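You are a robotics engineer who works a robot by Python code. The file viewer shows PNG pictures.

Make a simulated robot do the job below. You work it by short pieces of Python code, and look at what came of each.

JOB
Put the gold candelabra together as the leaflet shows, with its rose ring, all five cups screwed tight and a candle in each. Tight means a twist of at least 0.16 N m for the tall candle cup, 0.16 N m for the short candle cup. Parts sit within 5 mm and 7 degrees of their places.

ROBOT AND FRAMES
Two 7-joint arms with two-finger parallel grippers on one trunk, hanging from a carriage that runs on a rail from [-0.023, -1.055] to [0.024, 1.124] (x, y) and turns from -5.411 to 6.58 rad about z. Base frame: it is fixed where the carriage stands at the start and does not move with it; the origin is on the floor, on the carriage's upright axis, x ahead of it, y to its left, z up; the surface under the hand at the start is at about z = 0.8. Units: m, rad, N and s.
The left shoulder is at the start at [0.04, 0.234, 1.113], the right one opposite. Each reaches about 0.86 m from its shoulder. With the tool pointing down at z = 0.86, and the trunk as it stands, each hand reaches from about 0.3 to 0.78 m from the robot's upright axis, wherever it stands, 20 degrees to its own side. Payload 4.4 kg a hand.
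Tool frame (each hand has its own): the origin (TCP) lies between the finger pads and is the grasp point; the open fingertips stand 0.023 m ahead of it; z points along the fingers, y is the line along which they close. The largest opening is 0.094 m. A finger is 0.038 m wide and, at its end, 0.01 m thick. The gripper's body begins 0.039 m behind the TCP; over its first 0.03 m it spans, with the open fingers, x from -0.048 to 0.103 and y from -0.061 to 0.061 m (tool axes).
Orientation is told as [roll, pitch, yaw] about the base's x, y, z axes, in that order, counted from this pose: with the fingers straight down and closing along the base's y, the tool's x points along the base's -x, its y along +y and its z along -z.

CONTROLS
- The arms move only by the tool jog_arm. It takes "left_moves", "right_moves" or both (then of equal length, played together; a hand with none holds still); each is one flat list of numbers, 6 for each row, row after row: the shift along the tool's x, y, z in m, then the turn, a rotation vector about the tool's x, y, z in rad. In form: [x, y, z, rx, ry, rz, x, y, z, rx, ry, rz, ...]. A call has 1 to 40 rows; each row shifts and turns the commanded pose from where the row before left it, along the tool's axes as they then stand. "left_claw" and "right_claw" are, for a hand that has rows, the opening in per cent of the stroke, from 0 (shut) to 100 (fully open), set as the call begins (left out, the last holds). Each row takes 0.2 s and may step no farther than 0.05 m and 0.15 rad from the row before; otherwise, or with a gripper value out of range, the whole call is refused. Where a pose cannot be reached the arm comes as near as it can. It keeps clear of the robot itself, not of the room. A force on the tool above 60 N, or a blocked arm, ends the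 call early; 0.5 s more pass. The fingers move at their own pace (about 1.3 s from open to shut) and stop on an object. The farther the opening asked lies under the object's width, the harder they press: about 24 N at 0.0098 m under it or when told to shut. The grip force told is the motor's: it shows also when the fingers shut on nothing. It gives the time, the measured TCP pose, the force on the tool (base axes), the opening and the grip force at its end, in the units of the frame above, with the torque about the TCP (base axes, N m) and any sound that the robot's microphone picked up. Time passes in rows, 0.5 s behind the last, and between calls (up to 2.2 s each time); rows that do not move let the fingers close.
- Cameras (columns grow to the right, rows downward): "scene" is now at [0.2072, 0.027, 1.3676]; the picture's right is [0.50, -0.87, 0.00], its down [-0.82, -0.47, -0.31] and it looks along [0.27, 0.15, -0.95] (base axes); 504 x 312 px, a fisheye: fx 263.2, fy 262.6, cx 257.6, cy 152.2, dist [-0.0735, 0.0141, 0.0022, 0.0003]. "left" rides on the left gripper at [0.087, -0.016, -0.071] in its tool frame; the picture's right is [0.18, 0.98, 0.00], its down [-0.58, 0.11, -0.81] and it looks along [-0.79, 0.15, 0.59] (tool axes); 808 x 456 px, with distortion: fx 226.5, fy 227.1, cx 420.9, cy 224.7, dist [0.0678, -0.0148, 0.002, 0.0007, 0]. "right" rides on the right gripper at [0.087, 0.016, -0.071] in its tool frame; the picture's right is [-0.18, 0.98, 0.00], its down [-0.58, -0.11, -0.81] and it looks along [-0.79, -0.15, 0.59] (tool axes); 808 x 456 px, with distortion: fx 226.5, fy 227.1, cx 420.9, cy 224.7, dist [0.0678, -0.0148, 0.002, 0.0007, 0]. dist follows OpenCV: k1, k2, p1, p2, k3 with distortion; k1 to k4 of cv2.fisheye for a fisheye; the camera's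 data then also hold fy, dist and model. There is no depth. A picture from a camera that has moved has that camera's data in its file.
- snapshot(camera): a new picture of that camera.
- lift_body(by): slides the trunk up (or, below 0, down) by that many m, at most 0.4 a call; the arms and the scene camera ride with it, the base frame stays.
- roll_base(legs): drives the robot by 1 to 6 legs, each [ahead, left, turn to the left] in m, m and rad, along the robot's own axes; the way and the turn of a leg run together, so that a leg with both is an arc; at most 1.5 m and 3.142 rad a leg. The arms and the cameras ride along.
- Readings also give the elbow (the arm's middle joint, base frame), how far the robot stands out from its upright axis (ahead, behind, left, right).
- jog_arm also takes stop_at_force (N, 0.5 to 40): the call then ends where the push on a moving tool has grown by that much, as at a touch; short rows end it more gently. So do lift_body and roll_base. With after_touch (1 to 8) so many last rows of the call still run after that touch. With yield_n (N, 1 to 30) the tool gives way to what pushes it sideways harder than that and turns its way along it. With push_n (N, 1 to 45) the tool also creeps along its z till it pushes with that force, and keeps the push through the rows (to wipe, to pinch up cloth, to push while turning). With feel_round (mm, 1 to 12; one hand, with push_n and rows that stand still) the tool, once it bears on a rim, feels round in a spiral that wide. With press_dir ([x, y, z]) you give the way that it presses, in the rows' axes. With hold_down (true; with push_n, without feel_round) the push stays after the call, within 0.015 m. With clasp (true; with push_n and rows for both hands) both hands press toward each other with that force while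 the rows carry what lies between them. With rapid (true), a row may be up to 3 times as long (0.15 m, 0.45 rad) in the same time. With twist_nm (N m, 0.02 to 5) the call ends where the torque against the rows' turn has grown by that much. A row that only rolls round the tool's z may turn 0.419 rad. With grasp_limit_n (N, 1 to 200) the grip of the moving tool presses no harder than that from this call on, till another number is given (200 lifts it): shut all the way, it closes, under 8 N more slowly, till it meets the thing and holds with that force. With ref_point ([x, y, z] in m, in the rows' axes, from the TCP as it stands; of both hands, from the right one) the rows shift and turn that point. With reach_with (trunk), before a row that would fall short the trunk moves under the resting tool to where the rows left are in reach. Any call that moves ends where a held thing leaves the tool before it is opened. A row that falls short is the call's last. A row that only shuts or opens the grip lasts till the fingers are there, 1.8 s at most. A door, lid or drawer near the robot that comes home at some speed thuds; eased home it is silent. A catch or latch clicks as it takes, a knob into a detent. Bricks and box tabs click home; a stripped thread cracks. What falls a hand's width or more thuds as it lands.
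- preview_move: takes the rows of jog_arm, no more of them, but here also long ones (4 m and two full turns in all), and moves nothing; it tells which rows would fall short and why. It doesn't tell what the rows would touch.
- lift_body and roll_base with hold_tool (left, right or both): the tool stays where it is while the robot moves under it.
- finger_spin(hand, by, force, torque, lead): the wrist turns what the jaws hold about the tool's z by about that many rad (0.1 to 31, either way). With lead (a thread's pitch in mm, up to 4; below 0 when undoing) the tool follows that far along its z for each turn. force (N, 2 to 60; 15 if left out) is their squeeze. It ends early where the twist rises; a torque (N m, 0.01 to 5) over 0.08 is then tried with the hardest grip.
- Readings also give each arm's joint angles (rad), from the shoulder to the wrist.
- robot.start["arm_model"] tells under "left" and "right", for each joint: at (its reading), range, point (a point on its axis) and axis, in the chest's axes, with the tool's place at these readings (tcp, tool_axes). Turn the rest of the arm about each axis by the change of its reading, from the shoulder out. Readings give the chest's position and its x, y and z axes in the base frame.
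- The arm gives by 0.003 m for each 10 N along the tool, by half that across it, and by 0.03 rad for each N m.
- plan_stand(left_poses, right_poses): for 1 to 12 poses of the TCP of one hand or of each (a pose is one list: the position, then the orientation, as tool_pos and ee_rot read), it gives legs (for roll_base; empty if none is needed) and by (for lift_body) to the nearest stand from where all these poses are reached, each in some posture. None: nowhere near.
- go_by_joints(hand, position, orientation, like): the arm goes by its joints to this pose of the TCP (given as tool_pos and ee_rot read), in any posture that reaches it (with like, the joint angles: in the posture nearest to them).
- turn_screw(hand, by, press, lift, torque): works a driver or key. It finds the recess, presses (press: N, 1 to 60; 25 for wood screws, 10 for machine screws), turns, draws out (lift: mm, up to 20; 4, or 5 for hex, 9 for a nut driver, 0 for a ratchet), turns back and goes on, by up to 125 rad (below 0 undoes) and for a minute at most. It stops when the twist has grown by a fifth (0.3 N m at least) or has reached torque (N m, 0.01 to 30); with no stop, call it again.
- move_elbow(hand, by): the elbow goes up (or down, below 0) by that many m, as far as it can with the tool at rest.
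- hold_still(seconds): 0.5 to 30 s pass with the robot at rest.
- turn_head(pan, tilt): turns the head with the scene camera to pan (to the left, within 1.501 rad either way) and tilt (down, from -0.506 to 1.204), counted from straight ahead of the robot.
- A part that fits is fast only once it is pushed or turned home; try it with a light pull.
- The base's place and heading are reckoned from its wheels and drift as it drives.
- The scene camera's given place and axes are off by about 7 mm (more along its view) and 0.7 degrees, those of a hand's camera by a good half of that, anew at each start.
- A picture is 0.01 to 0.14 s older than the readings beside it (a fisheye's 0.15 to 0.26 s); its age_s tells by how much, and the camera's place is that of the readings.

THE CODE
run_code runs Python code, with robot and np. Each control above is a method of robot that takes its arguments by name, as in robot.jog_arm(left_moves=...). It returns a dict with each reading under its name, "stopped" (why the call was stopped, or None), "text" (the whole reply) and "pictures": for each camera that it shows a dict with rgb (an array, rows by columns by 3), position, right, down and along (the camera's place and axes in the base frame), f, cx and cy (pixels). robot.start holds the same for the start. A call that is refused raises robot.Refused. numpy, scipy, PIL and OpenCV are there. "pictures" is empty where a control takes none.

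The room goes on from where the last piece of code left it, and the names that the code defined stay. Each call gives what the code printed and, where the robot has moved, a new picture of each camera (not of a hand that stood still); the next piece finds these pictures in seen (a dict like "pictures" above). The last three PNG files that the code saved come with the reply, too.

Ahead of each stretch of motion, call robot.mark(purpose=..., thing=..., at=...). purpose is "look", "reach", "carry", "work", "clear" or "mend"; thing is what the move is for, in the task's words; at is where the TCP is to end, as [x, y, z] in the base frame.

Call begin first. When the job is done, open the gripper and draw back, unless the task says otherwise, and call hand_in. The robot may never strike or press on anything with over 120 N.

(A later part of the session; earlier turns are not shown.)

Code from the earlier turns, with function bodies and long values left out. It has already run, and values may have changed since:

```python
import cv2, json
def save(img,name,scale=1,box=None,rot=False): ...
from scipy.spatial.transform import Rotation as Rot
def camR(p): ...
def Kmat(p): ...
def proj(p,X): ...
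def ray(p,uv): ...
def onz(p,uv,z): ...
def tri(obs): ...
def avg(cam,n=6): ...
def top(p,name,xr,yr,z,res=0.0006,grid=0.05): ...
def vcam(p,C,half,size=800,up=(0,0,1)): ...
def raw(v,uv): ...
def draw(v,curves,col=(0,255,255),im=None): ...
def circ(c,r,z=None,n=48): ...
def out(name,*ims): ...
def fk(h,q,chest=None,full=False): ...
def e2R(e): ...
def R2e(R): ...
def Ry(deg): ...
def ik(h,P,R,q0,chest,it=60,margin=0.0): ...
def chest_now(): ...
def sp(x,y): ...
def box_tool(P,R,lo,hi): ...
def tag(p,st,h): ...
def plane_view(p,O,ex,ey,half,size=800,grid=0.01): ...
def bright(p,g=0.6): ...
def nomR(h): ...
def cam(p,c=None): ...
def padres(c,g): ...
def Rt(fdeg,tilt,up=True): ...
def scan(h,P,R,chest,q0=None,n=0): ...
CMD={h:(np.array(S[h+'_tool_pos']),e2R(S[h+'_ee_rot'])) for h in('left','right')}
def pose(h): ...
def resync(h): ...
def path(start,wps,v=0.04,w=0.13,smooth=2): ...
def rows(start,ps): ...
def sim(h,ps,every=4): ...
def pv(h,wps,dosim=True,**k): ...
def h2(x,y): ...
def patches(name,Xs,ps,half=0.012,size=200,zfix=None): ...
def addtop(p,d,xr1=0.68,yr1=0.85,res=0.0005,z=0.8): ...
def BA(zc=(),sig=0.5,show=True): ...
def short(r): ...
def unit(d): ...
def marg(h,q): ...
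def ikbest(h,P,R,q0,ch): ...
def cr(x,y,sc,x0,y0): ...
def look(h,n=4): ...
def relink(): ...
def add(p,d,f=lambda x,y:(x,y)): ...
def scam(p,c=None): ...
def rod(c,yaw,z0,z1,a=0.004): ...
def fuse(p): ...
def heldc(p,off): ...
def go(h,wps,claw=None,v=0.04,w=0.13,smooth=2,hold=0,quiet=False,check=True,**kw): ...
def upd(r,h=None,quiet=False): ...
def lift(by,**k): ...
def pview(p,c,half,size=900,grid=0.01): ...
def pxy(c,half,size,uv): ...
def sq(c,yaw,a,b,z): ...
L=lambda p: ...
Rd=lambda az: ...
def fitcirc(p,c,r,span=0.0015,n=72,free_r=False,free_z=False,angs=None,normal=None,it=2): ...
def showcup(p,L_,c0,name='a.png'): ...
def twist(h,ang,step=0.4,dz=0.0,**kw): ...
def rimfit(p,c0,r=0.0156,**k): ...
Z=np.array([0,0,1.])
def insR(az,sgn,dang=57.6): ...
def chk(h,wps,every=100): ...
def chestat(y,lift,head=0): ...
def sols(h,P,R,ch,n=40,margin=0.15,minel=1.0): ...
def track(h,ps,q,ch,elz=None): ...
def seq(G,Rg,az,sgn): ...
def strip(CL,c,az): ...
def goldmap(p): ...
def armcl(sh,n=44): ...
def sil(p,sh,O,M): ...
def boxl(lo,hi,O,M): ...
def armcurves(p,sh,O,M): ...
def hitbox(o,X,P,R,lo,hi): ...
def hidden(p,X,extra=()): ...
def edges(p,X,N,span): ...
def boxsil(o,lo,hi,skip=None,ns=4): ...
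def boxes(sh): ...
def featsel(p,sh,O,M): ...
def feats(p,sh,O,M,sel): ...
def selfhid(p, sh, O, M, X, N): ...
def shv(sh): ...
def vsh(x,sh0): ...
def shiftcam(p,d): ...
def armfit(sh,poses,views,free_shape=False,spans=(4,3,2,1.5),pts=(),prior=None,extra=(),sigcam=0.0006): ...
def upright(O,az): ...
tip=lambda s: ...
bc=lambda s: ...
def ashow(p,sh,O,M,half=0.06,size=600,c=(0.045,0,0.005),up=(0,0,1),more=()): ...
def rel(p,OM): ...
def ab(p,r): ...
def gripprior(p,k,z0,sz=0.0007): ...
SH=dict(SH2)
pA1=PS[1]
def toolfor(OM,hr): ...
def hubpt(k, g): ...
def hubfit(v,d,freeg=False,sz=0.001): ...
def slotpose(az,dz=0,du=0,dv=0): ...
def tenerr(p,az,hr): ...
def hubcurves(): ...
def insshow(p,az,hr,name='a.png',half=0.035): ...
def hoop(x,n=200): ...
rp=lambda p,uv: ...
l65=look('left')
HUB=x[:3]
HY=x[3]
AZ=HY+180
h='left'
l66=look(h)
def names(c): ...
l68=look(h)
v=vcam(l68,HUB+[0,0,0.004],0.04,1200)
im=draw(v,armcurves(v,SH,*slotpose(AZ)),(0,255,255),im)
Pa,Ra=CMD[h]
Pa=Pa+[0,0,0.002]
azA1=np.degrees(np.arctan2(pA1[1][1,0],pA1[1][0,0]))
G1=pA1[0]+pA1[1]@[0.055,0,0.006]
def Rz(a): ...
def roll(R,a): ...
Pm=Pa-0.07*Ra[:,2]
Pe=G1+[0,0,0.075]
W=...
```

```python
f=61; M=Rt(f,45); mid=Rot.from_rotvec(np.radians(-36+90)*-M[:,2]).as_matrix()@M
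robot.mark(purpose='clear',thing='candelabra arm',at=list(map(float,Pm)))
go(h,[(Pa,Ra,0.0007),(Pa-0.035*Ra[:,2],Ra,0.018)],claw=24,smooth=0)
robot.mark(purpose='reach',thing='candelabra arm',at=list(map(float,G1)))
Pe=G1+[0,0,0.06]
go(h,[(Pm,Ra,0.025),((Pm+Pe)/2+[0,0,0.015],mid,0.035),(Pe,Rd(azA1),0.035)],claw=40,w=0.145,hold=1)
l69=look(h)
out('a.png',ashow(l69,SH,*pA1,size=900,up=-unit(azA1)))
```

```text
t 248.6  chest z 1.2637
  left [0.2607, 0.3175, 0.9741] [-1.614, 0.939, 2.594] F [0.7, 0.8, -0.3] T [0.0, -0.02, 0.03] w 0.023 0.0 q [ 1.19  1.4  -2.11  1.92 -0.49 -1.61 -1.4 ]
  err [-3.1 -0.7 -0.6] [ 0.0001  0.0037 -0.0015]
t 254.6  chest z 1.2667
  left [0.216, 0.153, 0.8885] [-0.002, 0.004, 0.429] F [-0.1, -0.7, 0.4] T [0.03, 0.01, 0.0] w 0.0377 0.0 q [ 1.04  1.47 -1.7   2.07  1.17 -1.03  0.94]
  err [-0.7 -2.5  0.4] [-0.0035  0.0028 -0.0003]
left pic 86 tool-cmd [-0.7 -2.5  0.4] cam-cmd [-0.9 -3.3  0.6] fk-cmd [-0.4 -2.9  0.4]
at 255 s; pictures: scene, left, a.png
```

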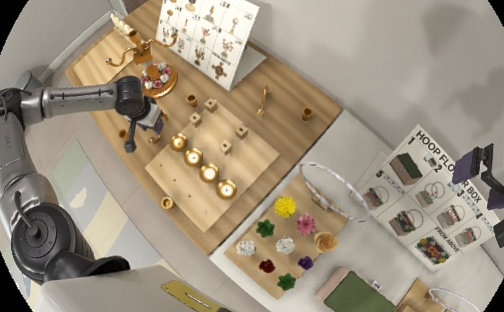

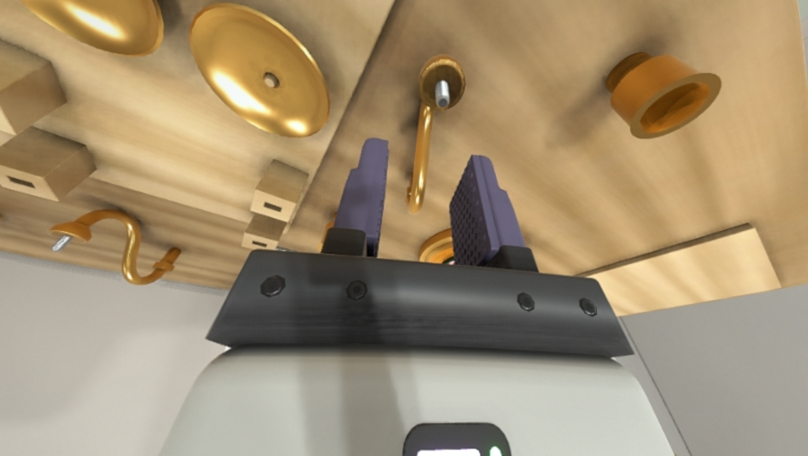

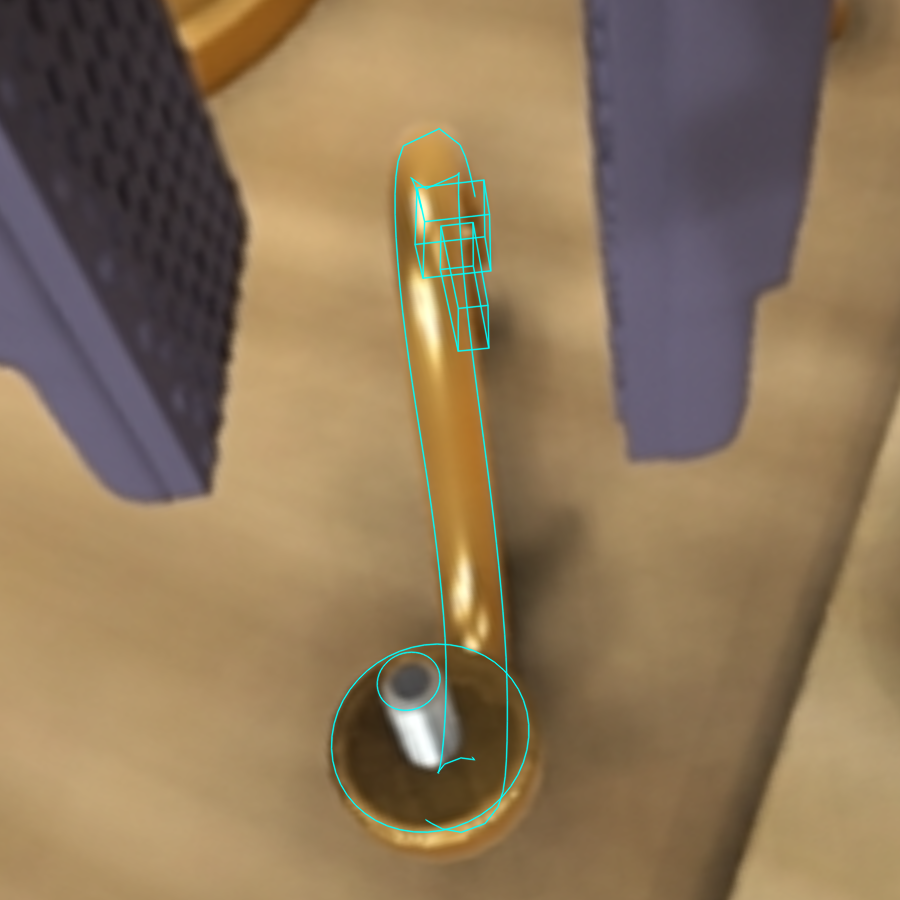

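```python
_,ps,dd=armfit(SH,[pA1],[(0,l69)],spans=(2.5,2,1.5),prior=lambda s,ps:[(ps[0][0][2]-0.8199)/0.0003,(ps[0][1][2,0]-0.0407)/0.004,(ps[0][1][2,1])/0.01])
pA1n=ps[0]; print(pA1n[0]-pA1[0],np.degrees(np.arctan2(pA1n[1][1,0],pA1n[1][0,0])),dd)
azA1=np.degrees(np.arctan2(pA1n[1][1,0],pA1n[1][0,0]))
G1=pA1n[0]+pA1n[1]@[0.055,0,0.006]
comp=CMD[h][0]-l69['P']; print(comp)
robot.mark(purpose='reach',thing='candelabra arm',at=list(map(float,G1)))
go(h,[(G1+comp*[1,0.7,1],Rd(azA1))],v=0.018,claw=30,hold=1)
l70=look(h)
print('arm in tool',np.round(1000*rel(l70,pA1n)[0],1),np.round(1000*l70['R'].T@(G1-l70['P']),1))
out('a.png',ashow(l70,SH,*pA1n,size=900,up=-unit(azA1)))
```

```text
edges [65] rms 0.52 sd mm [[0.42, 0.36, 0.28]] deg [[0.17, 0.21, 0.13]]
[-0.0005  0.0006  0.    ] -154.89862761706237 [[ 0. -0.  0.]]
[ 0.0008  0.0029 -0.0005]
t 256.1  chest z 1.2657
  left [0.2152, 0.1535, 0.8275] [0.001, 0.004, 0.439] F [-0.8, 0.4, 0.2] T [0.0, 0.0, -0.02] w 0.029 0.2 q [ 1.02  1.37 -1.82  1.95  1.1  -0.9   0.99]
  err [-2.  -4.1 -0.1] [-0.0008  0.004   0.0009]
left pic 87 tool-cmd [-2.  -4.1 -0.1] cam-cmd [-2.2 -2.7  0.2] fk-cmd [-2.6 -3.5  0.8]
arm in tool [-56.5   0.6   7.5] [-1.8  0.7 -0.5]
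at 256 s; pictures: scene, left, a.png
```

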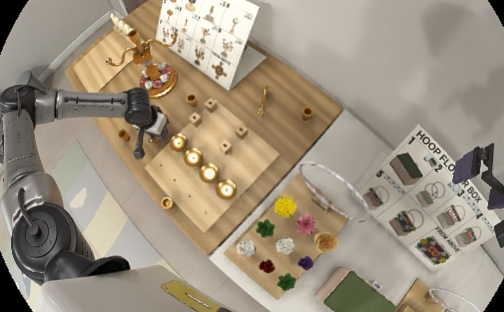

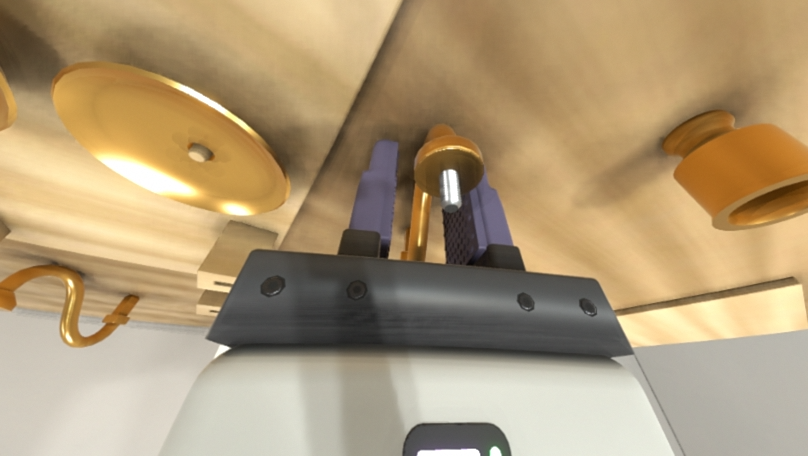

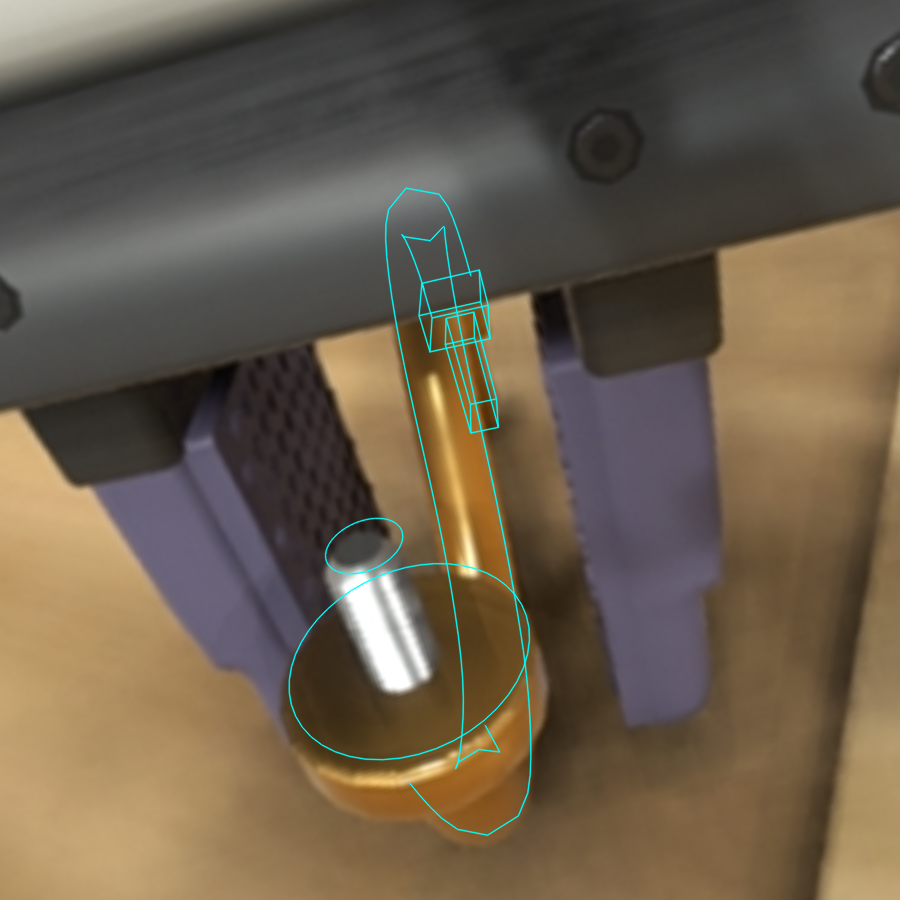

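```python
Pa,Ra=CMD[h]
robot.mark(purpose='reach',thing='candelabra arm',at=list(map(float,G1)))
upd(robot.jog_arm(left_moves=[0]*6,left_claw=0),h)
l71=look(h)
AZ=HY-90
HR=rel(l70,pA1n)
Pt,Rr=toolfor(slotpose(AZ,0.065),HR)
W=[(Pa+[0,0,0.10],Ra,0.03),(np.r_[(Pa[:2]+Pt[:2])/2-[0.015,0.015],1.04],Rd((azA1+AZ)/2),0.035),(Pt+comp,Rr,0.02)]
print(Pt); chk(h,W,3)
out('a.png',ashow(l71,SH,*ab(l71,HR),size=900,up=-unit(azA1)))
```

```text
t 257.1  chest z 1.2657
  left [0.2153, 0.1536, 0.8275] [0.001, 0.002, 0.439] F [0.1, 0.7, 0.3] T [0.0, -0.01, -0.01] w 0.0091 24.2 q [ 1.01  1.37 -1.82  1.95  1.1  -0.9   0.99]
left pic 88 tool-cmd [-1.9 -4.  -0.1] cam-cmd [-2.2 -2.6  0.3] fk-cmd [-3.4 -3.5  0.3]
[0.3043 0.2642 1.0446]
0 [0.2172 0.1576 0.8351] [ 1.03  1.38 -1.81  1.95  1.11 -0.91  0.97] 0.0001 elbow [-0.01  0.26  1.21]
3 [0.2178 0.1583 0.9137] [ 1.14  1.51 -1.74  2.1   1.22 -1.08  0.92] 0.0 elbow [-0.05  0.26  1.24]
6 [0.2368 0.1839 1.0048] [ 1.29  1.58 -1.6   2.11  1.41 -1.3   0.99] 0.0 elbow [-0.07  0.26  1.26]
9 [0.2685 0.2231 1.0416] [ 1.36  1.54 -1.53  1.97  1.48 -1.4   1.08] 0.0 elbow [-0.05  0.26  1.26]
12 [0.3019 0.2633 1.0438] [ 1.37  1.47 -1.52  1.78  1.49 -1.41  1.14] 0.0 elbow [-0.02  0.26  1.25]
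13 [0.3051 0.2671 1.0441] [ 1.37  1.46 -1.52  1.77  1.49 -1.42  1.14] 0.0 elbow [-0.02  0.26  1.25]
every row is in reach
at 257 s; pictures: scene, left, a.png
```

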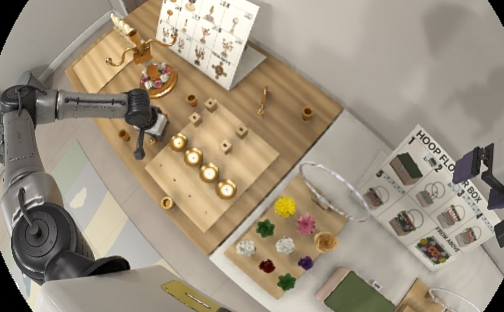

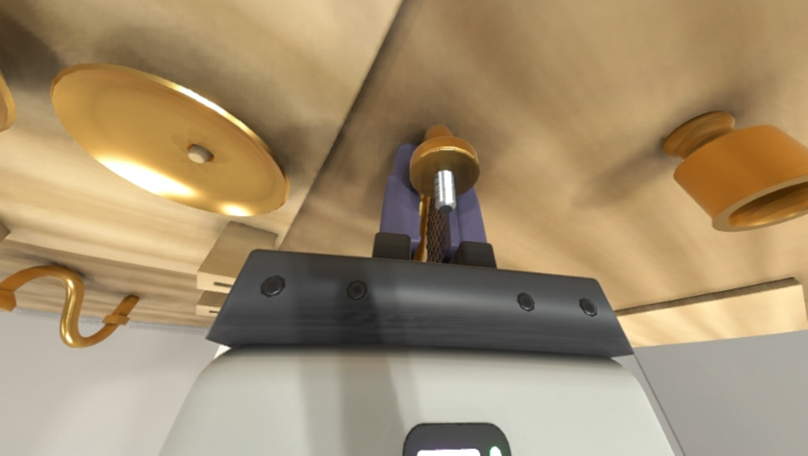

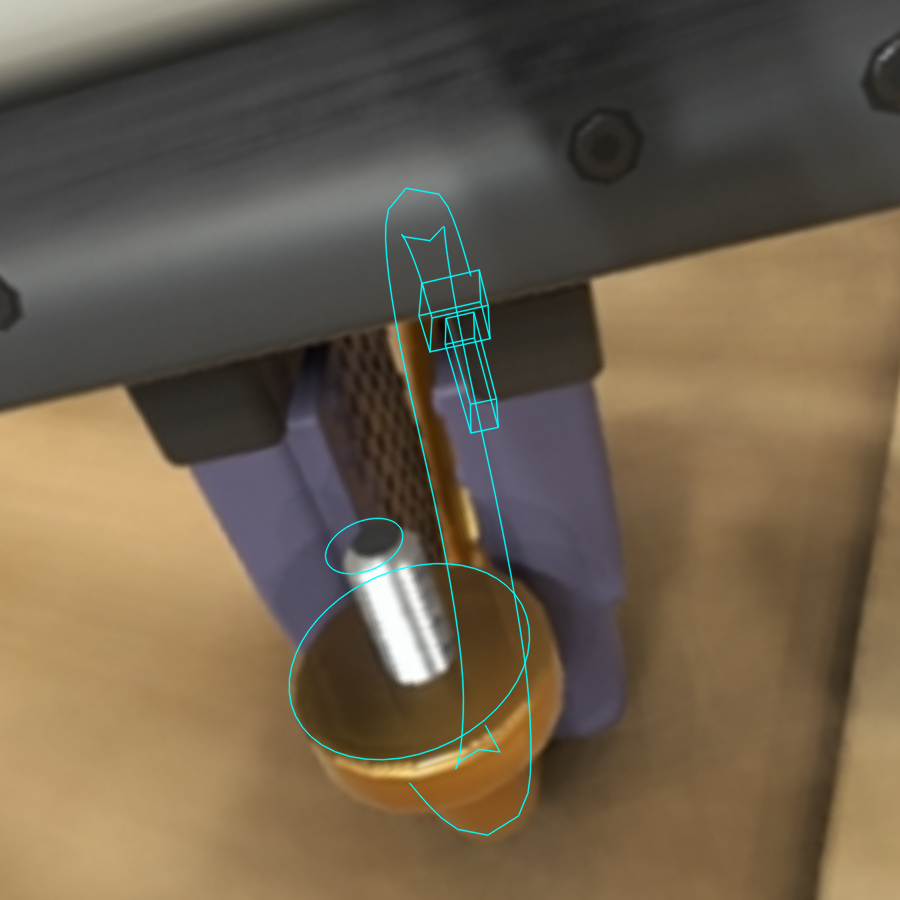

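```python
v70=vcam(l70,pA1n[0]+pA1n[1]@[0.045,0,0.005],0.06,900,up=-unit(azA1))
v69=vcam(l69,pA1[0]+pA1[1]@[0.045,0,0.005],0.06,900,up=-unit(-155.404))
pr=lambda s,ps:[(ps[0][0][2]-0.8199)/0.0005,(ps[0][1][2,0]-0.0407)/0.004,(ps[0][1][2,1])/0.01]
_,ps,dd=armfit(SH,[pA1n],[(0,l69),(0,l70)],spans=(3,2.5,2,1.5),prior=pr,pts=[(0,tip,raw(v69,[(408,682)])[0]),(1,tip,raw(v70,[(358,547)])[0])])
pj=ps[0]; print(pj,dd*1000)
q70=shiftcam(l70,dd[1]); 
HRa=(l70['R'].T@(pj[0]-l70['P']-dd[1]),l70['R'].T@pj[1]); print(HRa[0]*1000,HRa[1])
# post-close fit
v71=vcam(l71,ab(l71,HR)[0]+ab(l71,HR)[1]@[0.045,0,0.005],0.06,900,up=-unit(azA1))
def pr2(s,ps):
    o,m=rel(l71,ps[0]); c=o+m@[0.047,0,-0.003]; c0=HRa[0]+HRa[1]@[0.047,0,-0.003]
    return [c[1]/0.0003,m[1,0]/0.01,m[1,2]/0.01,(c[0]-c0[0])/0.0004,(c[2]-c0[2])/0.0004,(m[2,0]-HRa[1][2,0])/0.006]
_,ps,d2=armfit(SH,[ab(l71,HRa)],[(0,l71)],spans=(4,3,2,1.5),prior=pr2,pts=[(0,tip,raw(v71,[(375,540)])[0])],sigcam=1e-6)
HR=rel(l71,ps[0]); print(HR[0]*1000,HR[1])
out('a.png',ashow(q70,SH,*pj,size=800,up=-unit(azA1)),ashow(l71,SH,*ab(l71,HR),size=800,up=-unit(azA1)))
im=l71['rgb'].copy()
for (dz,du,dv,col) in [(0.022,0,0,(255,0,0)),(0.055,0.03,-0.03,(0,255,0)),(0.04,0.015,-0.02,(0,255,255))]:
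    Pt,Rr=toolfor(slotpose(AZ,dz,du,dv),HR)
    cs=[(np.array(c)-Pt)@Rr@l71['R'].T+l71['P'] for c in hubcurves()]
    for c in cs: cv2.polylines(im,[np.round(proj(l71,c)).astype(np.int32)],False,col,1)
out('b.png',cv2.resize(im[80:330,280:580],None,fx=3,fy=3))
```

```text
edges [65, 45] rms 0.6 sd mm [[0.34, 0.29, 0.33]] deg [[0.12, 0.12, 0.08]]
(array([0.2655, 0.179 , 0.8197]), array([[-0.9033,  0.4269,  0.0419],
       [-0.4266, -0.9043,  0.0169],
       [ 0.0451, -0.0026,  0.999 ]])) [[-0.2279  0.1758 -0.0573]
 [ 0.2287 -0.1761  0.142 ]]
[-56.0853   1.2673   7.8921] [[ 0.9991 -0.0025 -0.0412]
 [-0.0026 -1.     -0.0009]
 [-0.0412  0.0011 -0.9991]]
edges [14] rms 0.45 sd mm [[0.47, 0.79, 0.67]] deg [[0.26, 0.26, 0.61]]
[-55.8003  -0.3717   7.7003] [[ 0.999  -0.0058 -0.0454]
 [-0.0053 -0.9999  0.012 ]
 [-0.0455 -0.0117 -0.9989]]
at 257 s; pictures: a.png, b.png
```

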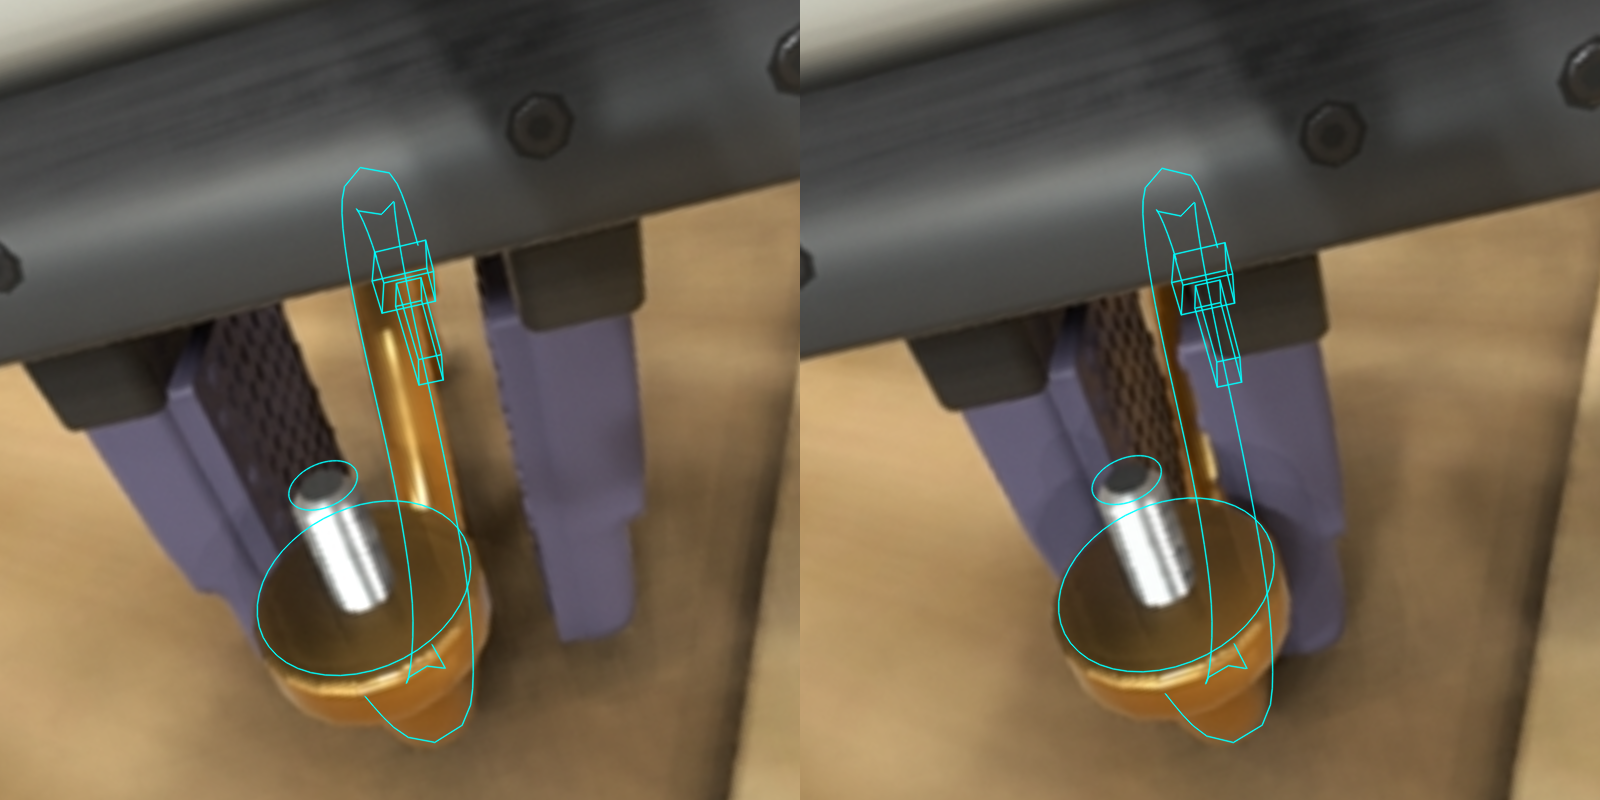

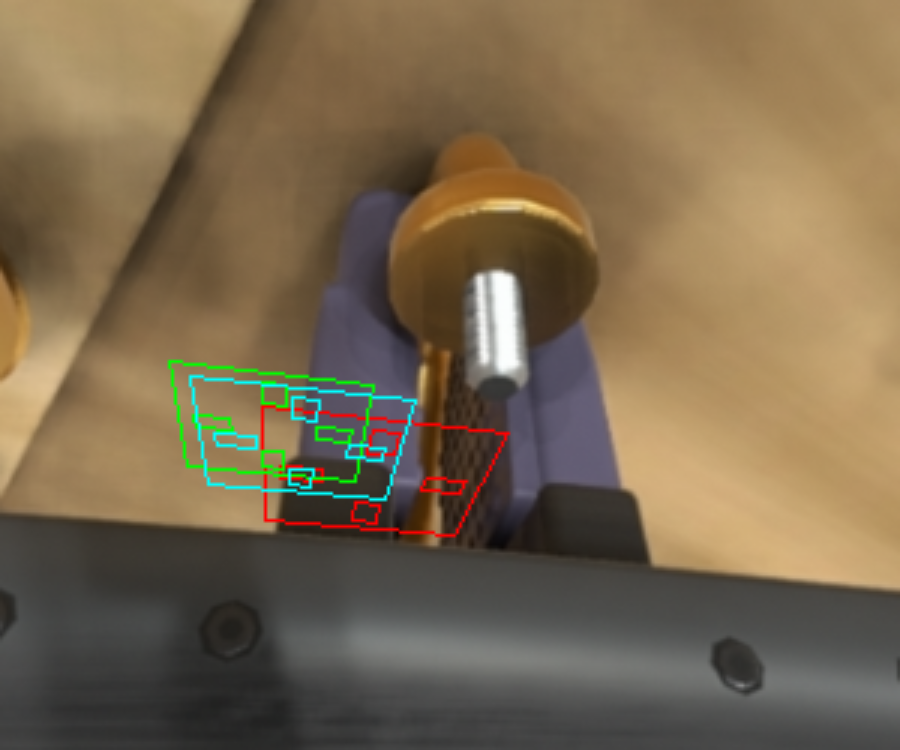

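```python
Pa,Ra=CMD[h]
Pt,Rr=toolfor(slotpose(AZ,0.042,0.018,-0.02),HR)
Pf,_=toolfor(slotpose(AZ,0),HR)
comp=np.array([0.0015,0.003,0])
W=[(Pa+[0,0,0.03],Ra,0.015),(Pa+[0.005,0.01,0.12],Ra,0.035),(np.array([0.245,0.215,1.02]),Rd(-135),0.035),(Pt+comp,Rr,0.02)]
print(Pt)
robot.mark(purpose='carry',thing='candelabra arm',at=list(map(float,Pf)))
go(h,W,hold=1)
l72=look(h); tenerr(l72,AZ,HR)
v72=vcam(l72,HUB,0.05,900)
cs=hubcurves()+armcurves(v72,SH,*slotpose(HY,0.001))+armcurves(v72,SH,*slotpose(HY+180,0.001))
out('a.png',draw(v72,cs),v72)
out('b.png',ashow(l72,SH,*ab(l72,HR),size=800,up=-unit(AZ)))
```

```text
[0.2772 0.2603 1.0213]
t 260.0  chest z 1.2657
  left [0.2771, 0.26, 1.0213] [0.014, -0.043, 1.029] F [0.6, 0.4, -0.7] T [-0.03, 0.0, 0.03] w 0.0092 24.5 q [ 1.26  1.52 -1.48  1.84  1.45 -1.36  1.17]
  err [-1.6 -3.3  0. ] [-0.001   0.003   0.0024]
left pic 89 tool-cmd [-1.6 -3.3  0. ] cam-cmd [-0.3 -1.4  0.8] fk-cmd [-1.4 -2.2  1.3]
tenon tip vs slot (u,v,w) mm [ 17.2 -19.9  23.1] tilt deg [-0.1 -0.1  0. ]
at 260 s; pictures: scene, left, a.png, b.png
```

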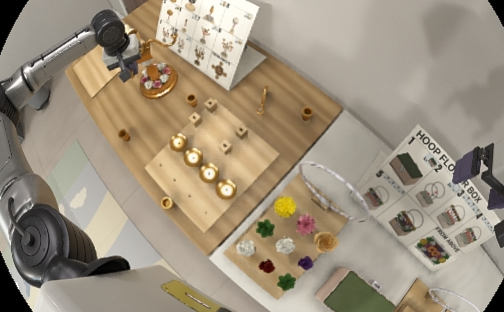

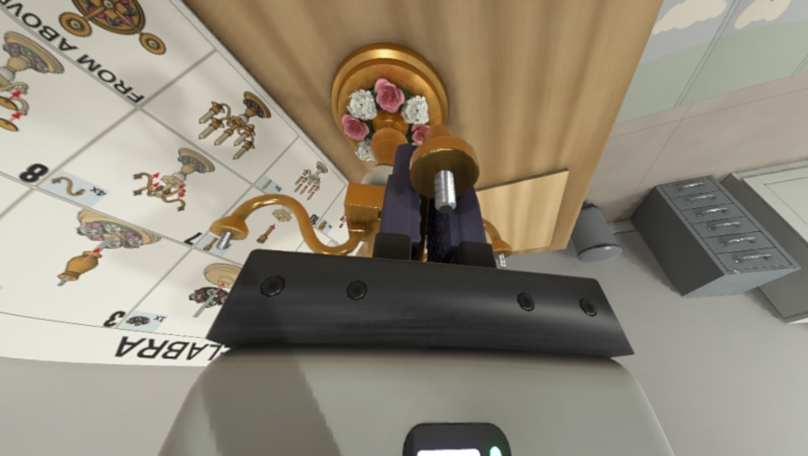

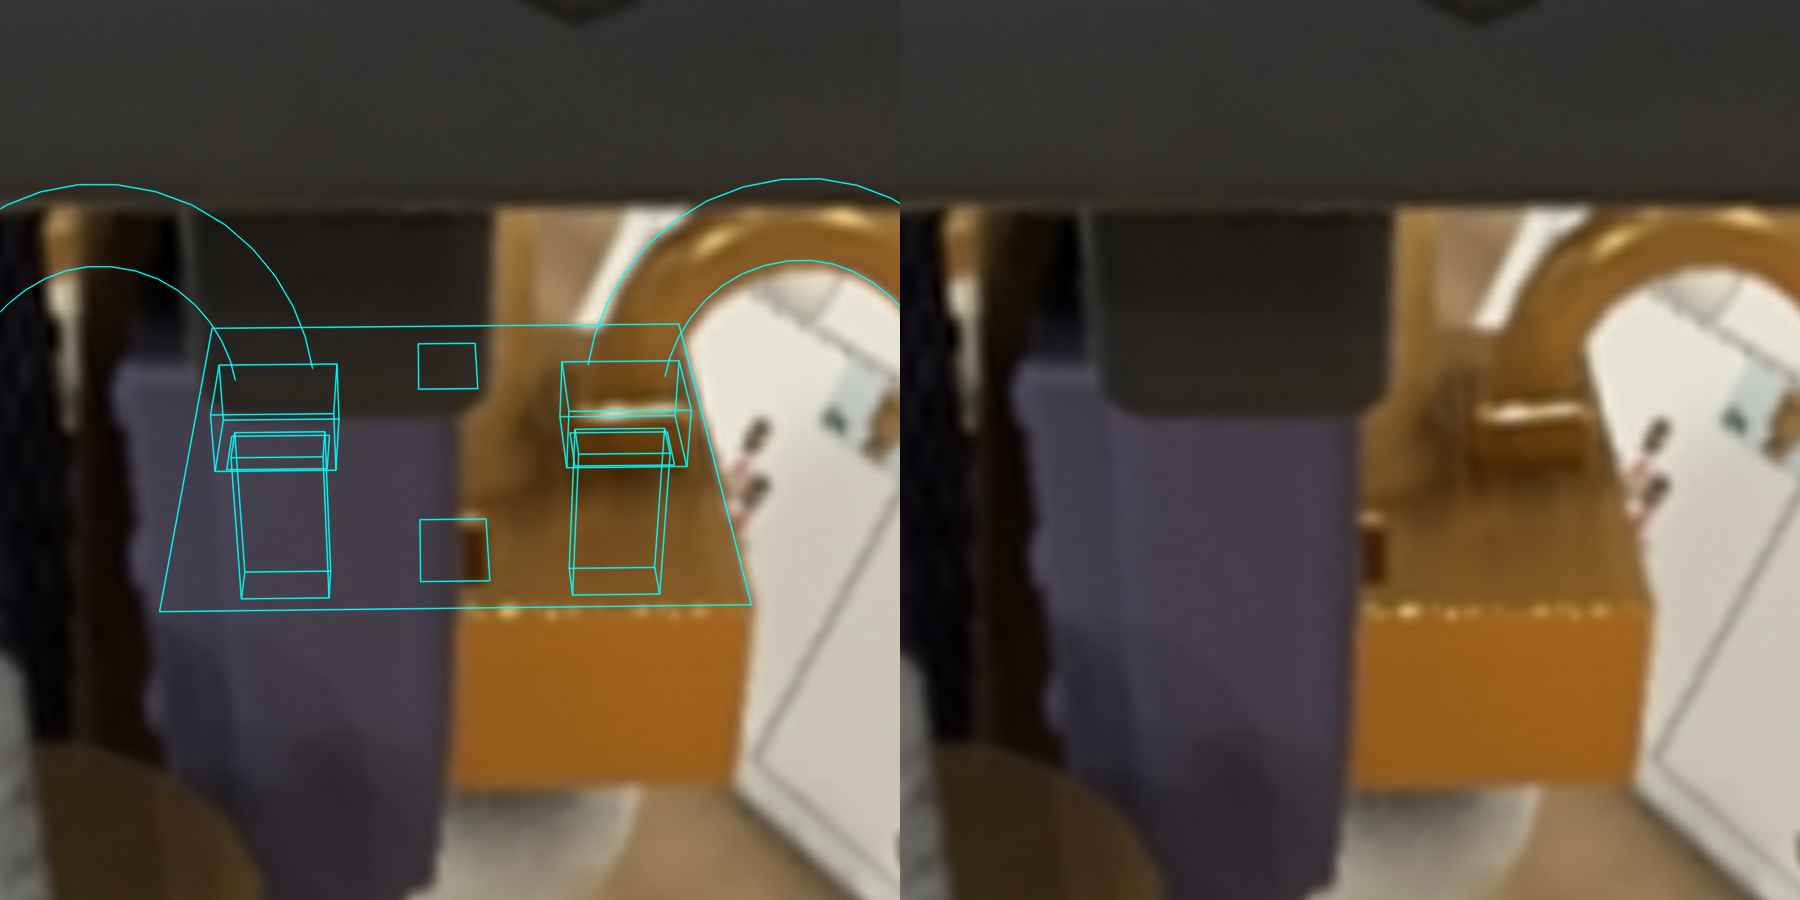

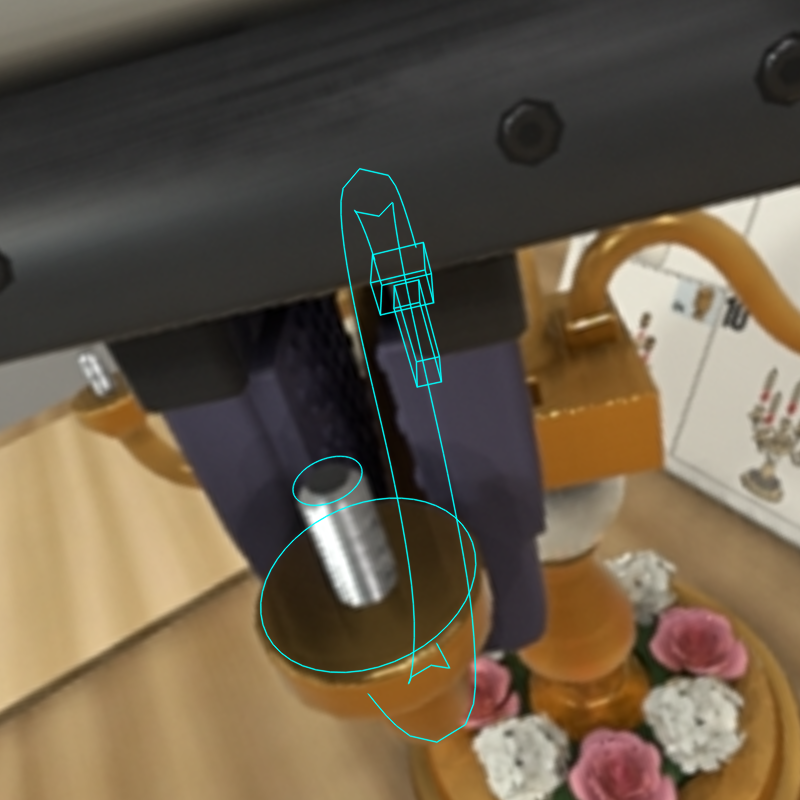

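```python
comp=CMD[h][0]-l72['P']; print(comp)
Pt,Rr=toolfor(slotpose(AZ,0.0225,0.0003),HR)
Pt1,_=toolfor(slotpose(AZ,0.03,0.003,-0.002),HR)
Rc=(CMD[h][1]@l72['R'].T)@Rr
go(h,[(Pt1+comp,Rc,0.012),(Pt+comp,Rc,0.005)],hold=1)
l73=look(h); tenerr(l73,AZ,HR)
def hubshow(p,name='a.png',azs=(0,180)):
    v=vcam(p,HUB,0.05,900); cs=hubcurves()
    for a in azs: cs=cs+armcurves(v,SH,*slotpose(HY+a,0.001))
    out(name,draw(v,cs),v); return v
v73=hubshow(l73)
```

```text
[ 0.001   0.0023 -0.0004]
t 261.5  chest z 1.2657
  left [0.302, 0.2644, 1.0007] [0.017, -0.045, 1.027] F [-2.2, -1.4, 2.1] T [0.08, 0.0, 0.06] w 0.0092 24.0 q [ 1.24  1.44 -1.49  1.76  1.43 -1.33  1.16]
  err [-2.4 -3.1 -0.7] [0.0019 0.0067 0.0012]
left pic 90 tool-cmd [-2.4 -3.1 -0.7] cam-cmd [-2.8 -2.5 -0.7] fk-cmd [-2.8 -2.9 -0.1]
tenon tip vs slot (u,v,w) mm [ 1.6 -1.2  2.2] tilt deg [-0.2 -0.1 -0.1]
at 262 s; pictures: scene, left, a.png
```

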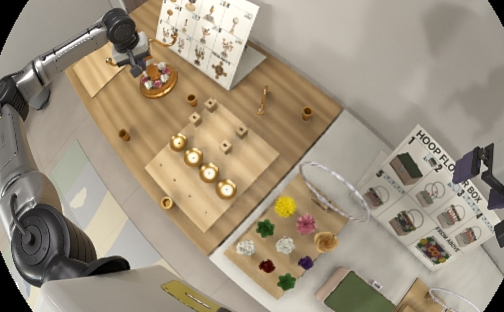

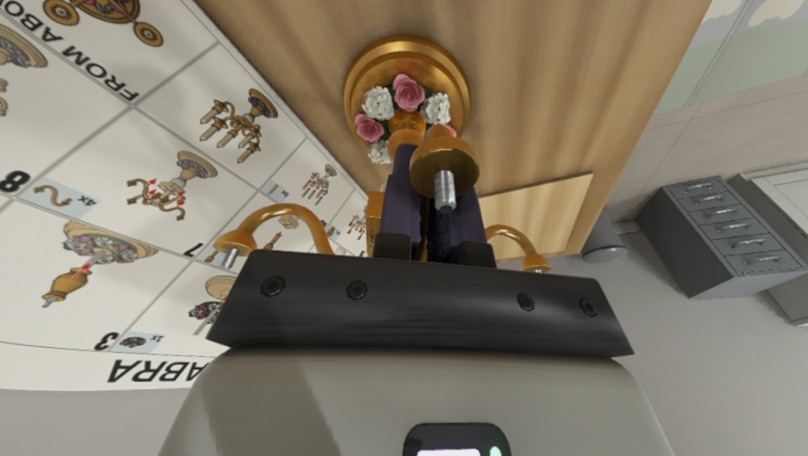

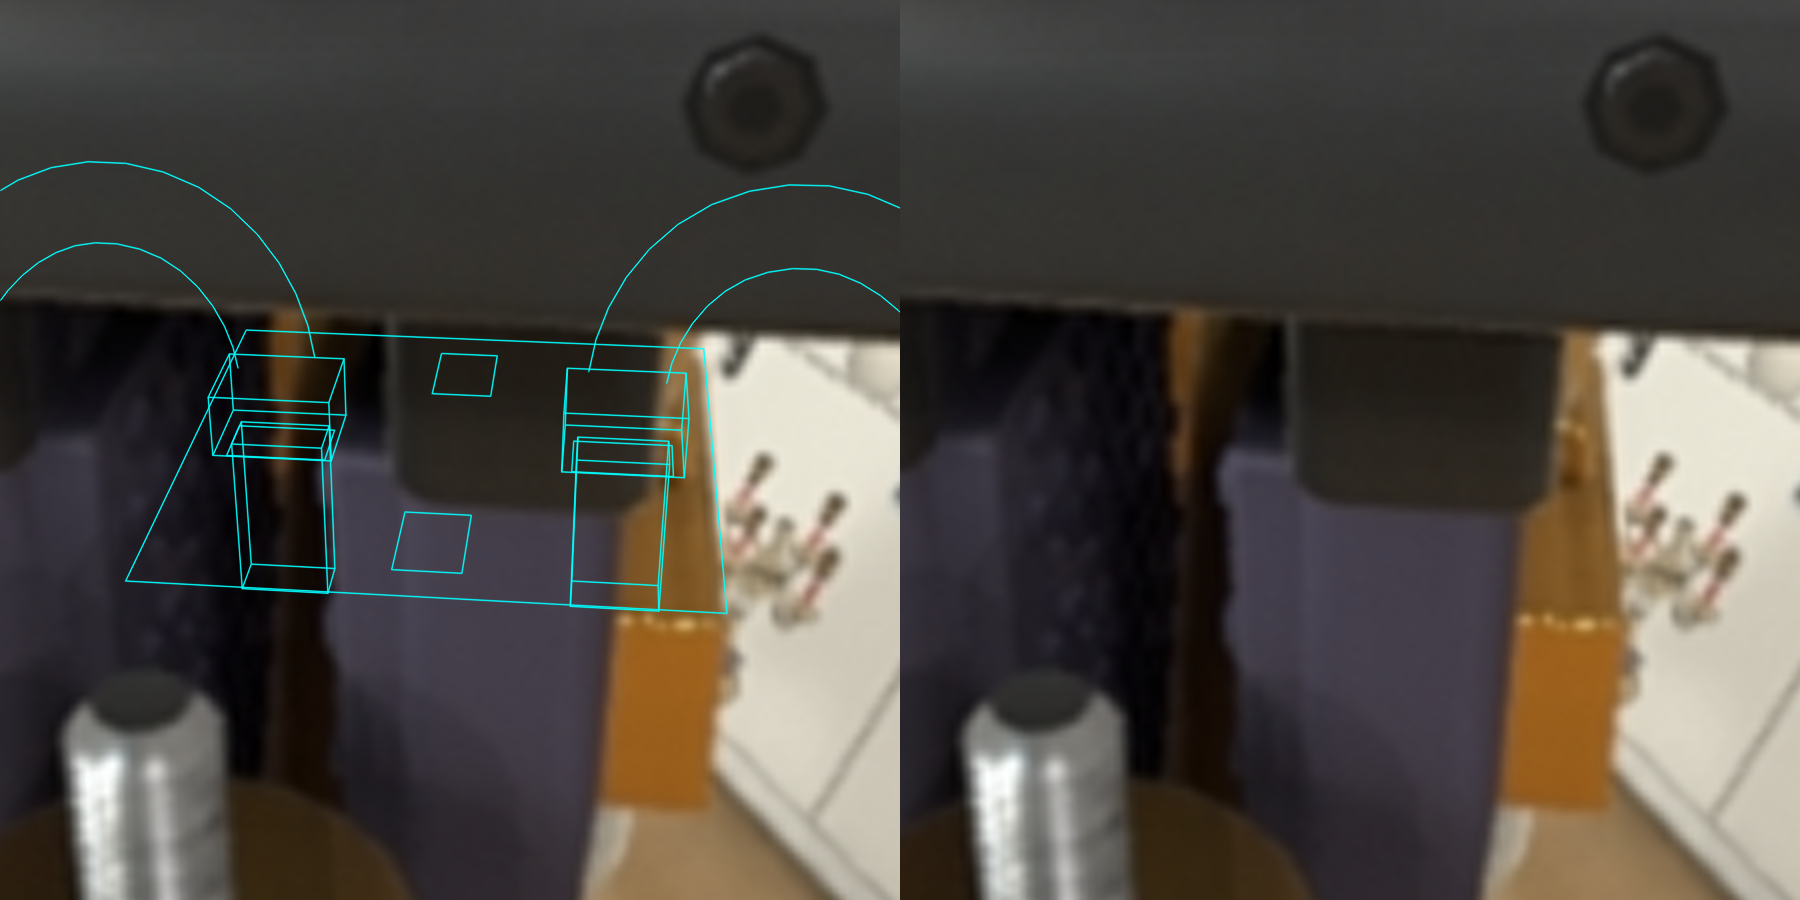

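```python
r=upd(robot.hold_still(seconds=0.6),h)
u=unit(AZ); vv=np.cross(Z,u); Bm=np.stack([u,vv,Z])
print('F uvz',Bm@r['left_ft_force'],'T',Bm@r['left_torque'])
Cn=HUB+0.029*u+0.029*vv
vs=[vcam(p,Cn,0.012,400) for p in (l65,l66,l68,l72,l73)]
out('a.png',*[draw(v,hubcurves()) for v in vs]); out('b.png',*vs)
```

```text
t 262.1  chest z 1.2657
  left [0.302, 0.2643, 1.0006] [0.017, -0.045, 1.027] F [-1.5, -2.4, 1.9] T [0.06, -0.01, 0.06] w 0.0092 24.6 q [ 1.24  1.44 -1.49  1.76  1.43 -1.33  1.16]
F uvz [ 2.8296 -0.0574  1.9   ] T [-0.0222  0.0566  0.06  ]
at 262 s; pictures: scene, a.png, b.png
```

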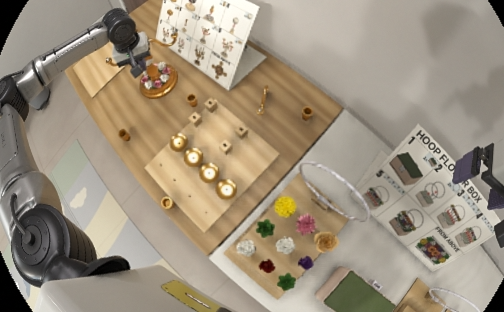

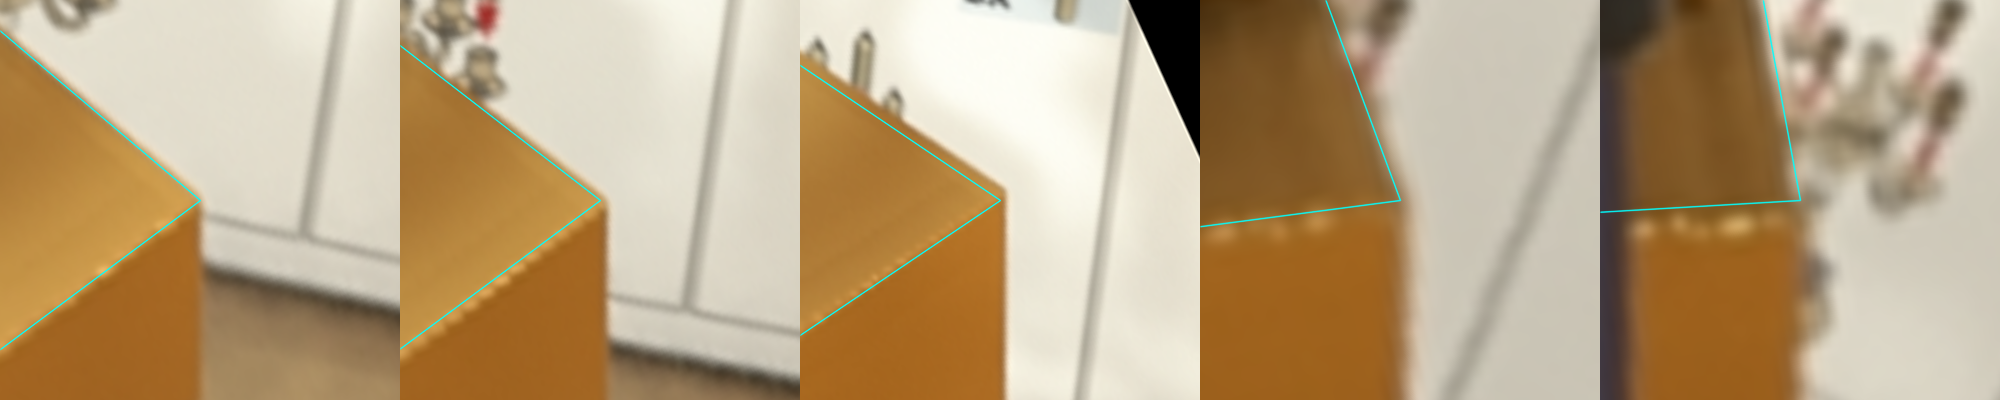

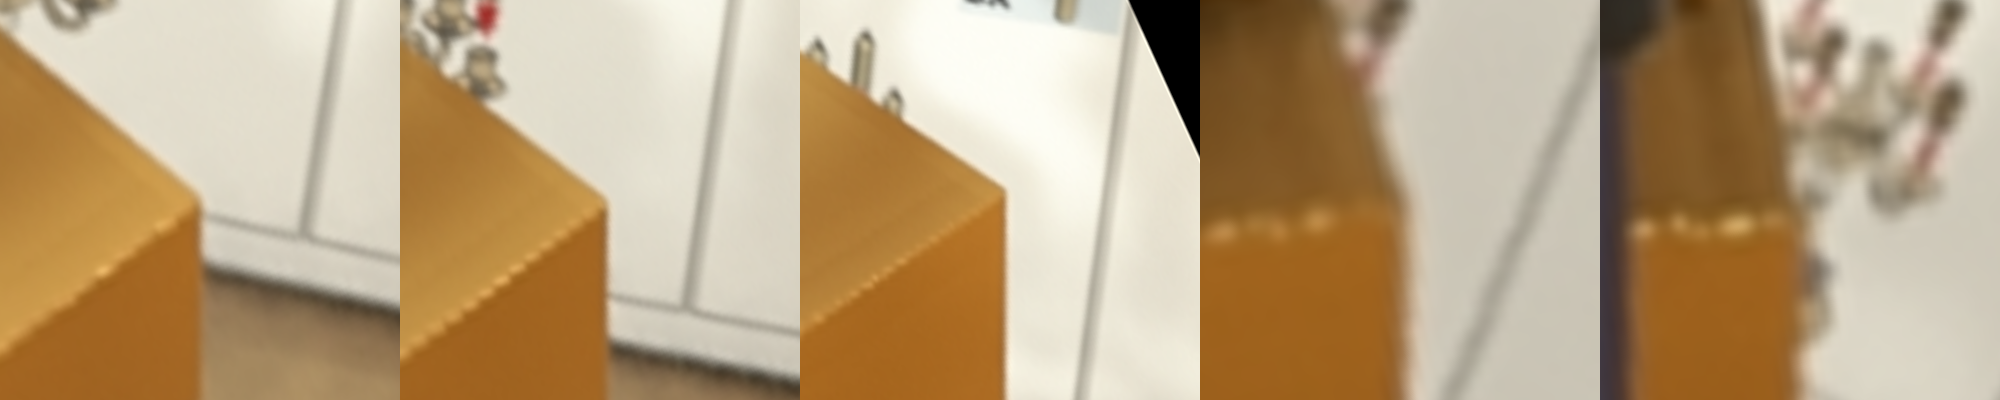

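```python
Pa,Ra=CMD[h]
P1=Pa+0.0017*u+0.0003*vv+[0,0,0.0003]
r=go(h,[(P1,Ra,0.001)],smooth=0,hold=1)
print('F uvz',Bm@r['left_ft_force'],'T',Bm@r['left_torque'])
l74=look(h); tenerr(l74,AZ,HR); v74=hubshow(l74)
```

```text
t 262.8  chest z 1.2657
  left [0.3018, 0.2646, 1.0009] [0.016, -0.045, 1.027] F [0.6, 0.6, -0.7] T [0.04, 0.0, 0.01] w 0.0092 23.8 q [ 1.24  1.44 -1.49  1.76  1.43 -1.33  1.16]
  err [-2.  -1.3 -0.8] [0.0014 0.0059 0.0011]
F uvz [-0.8228  0.2075 -0.7   ] T [-0.0205  0.0343  0.01  ]
left pic 91 tool-cmd [-2.  -1.3 -0.8] cam-cmd [ 0.7 -1.1 -0.5] fk-cmd [-1.  -2.2 -0.3]
tenon tip vs slot (u,v,w) mm [ 0.9 -0.1  2.6] tilt deg [-0.2  0.   0. ]
at 263 s; pictures: scene, a.png
```

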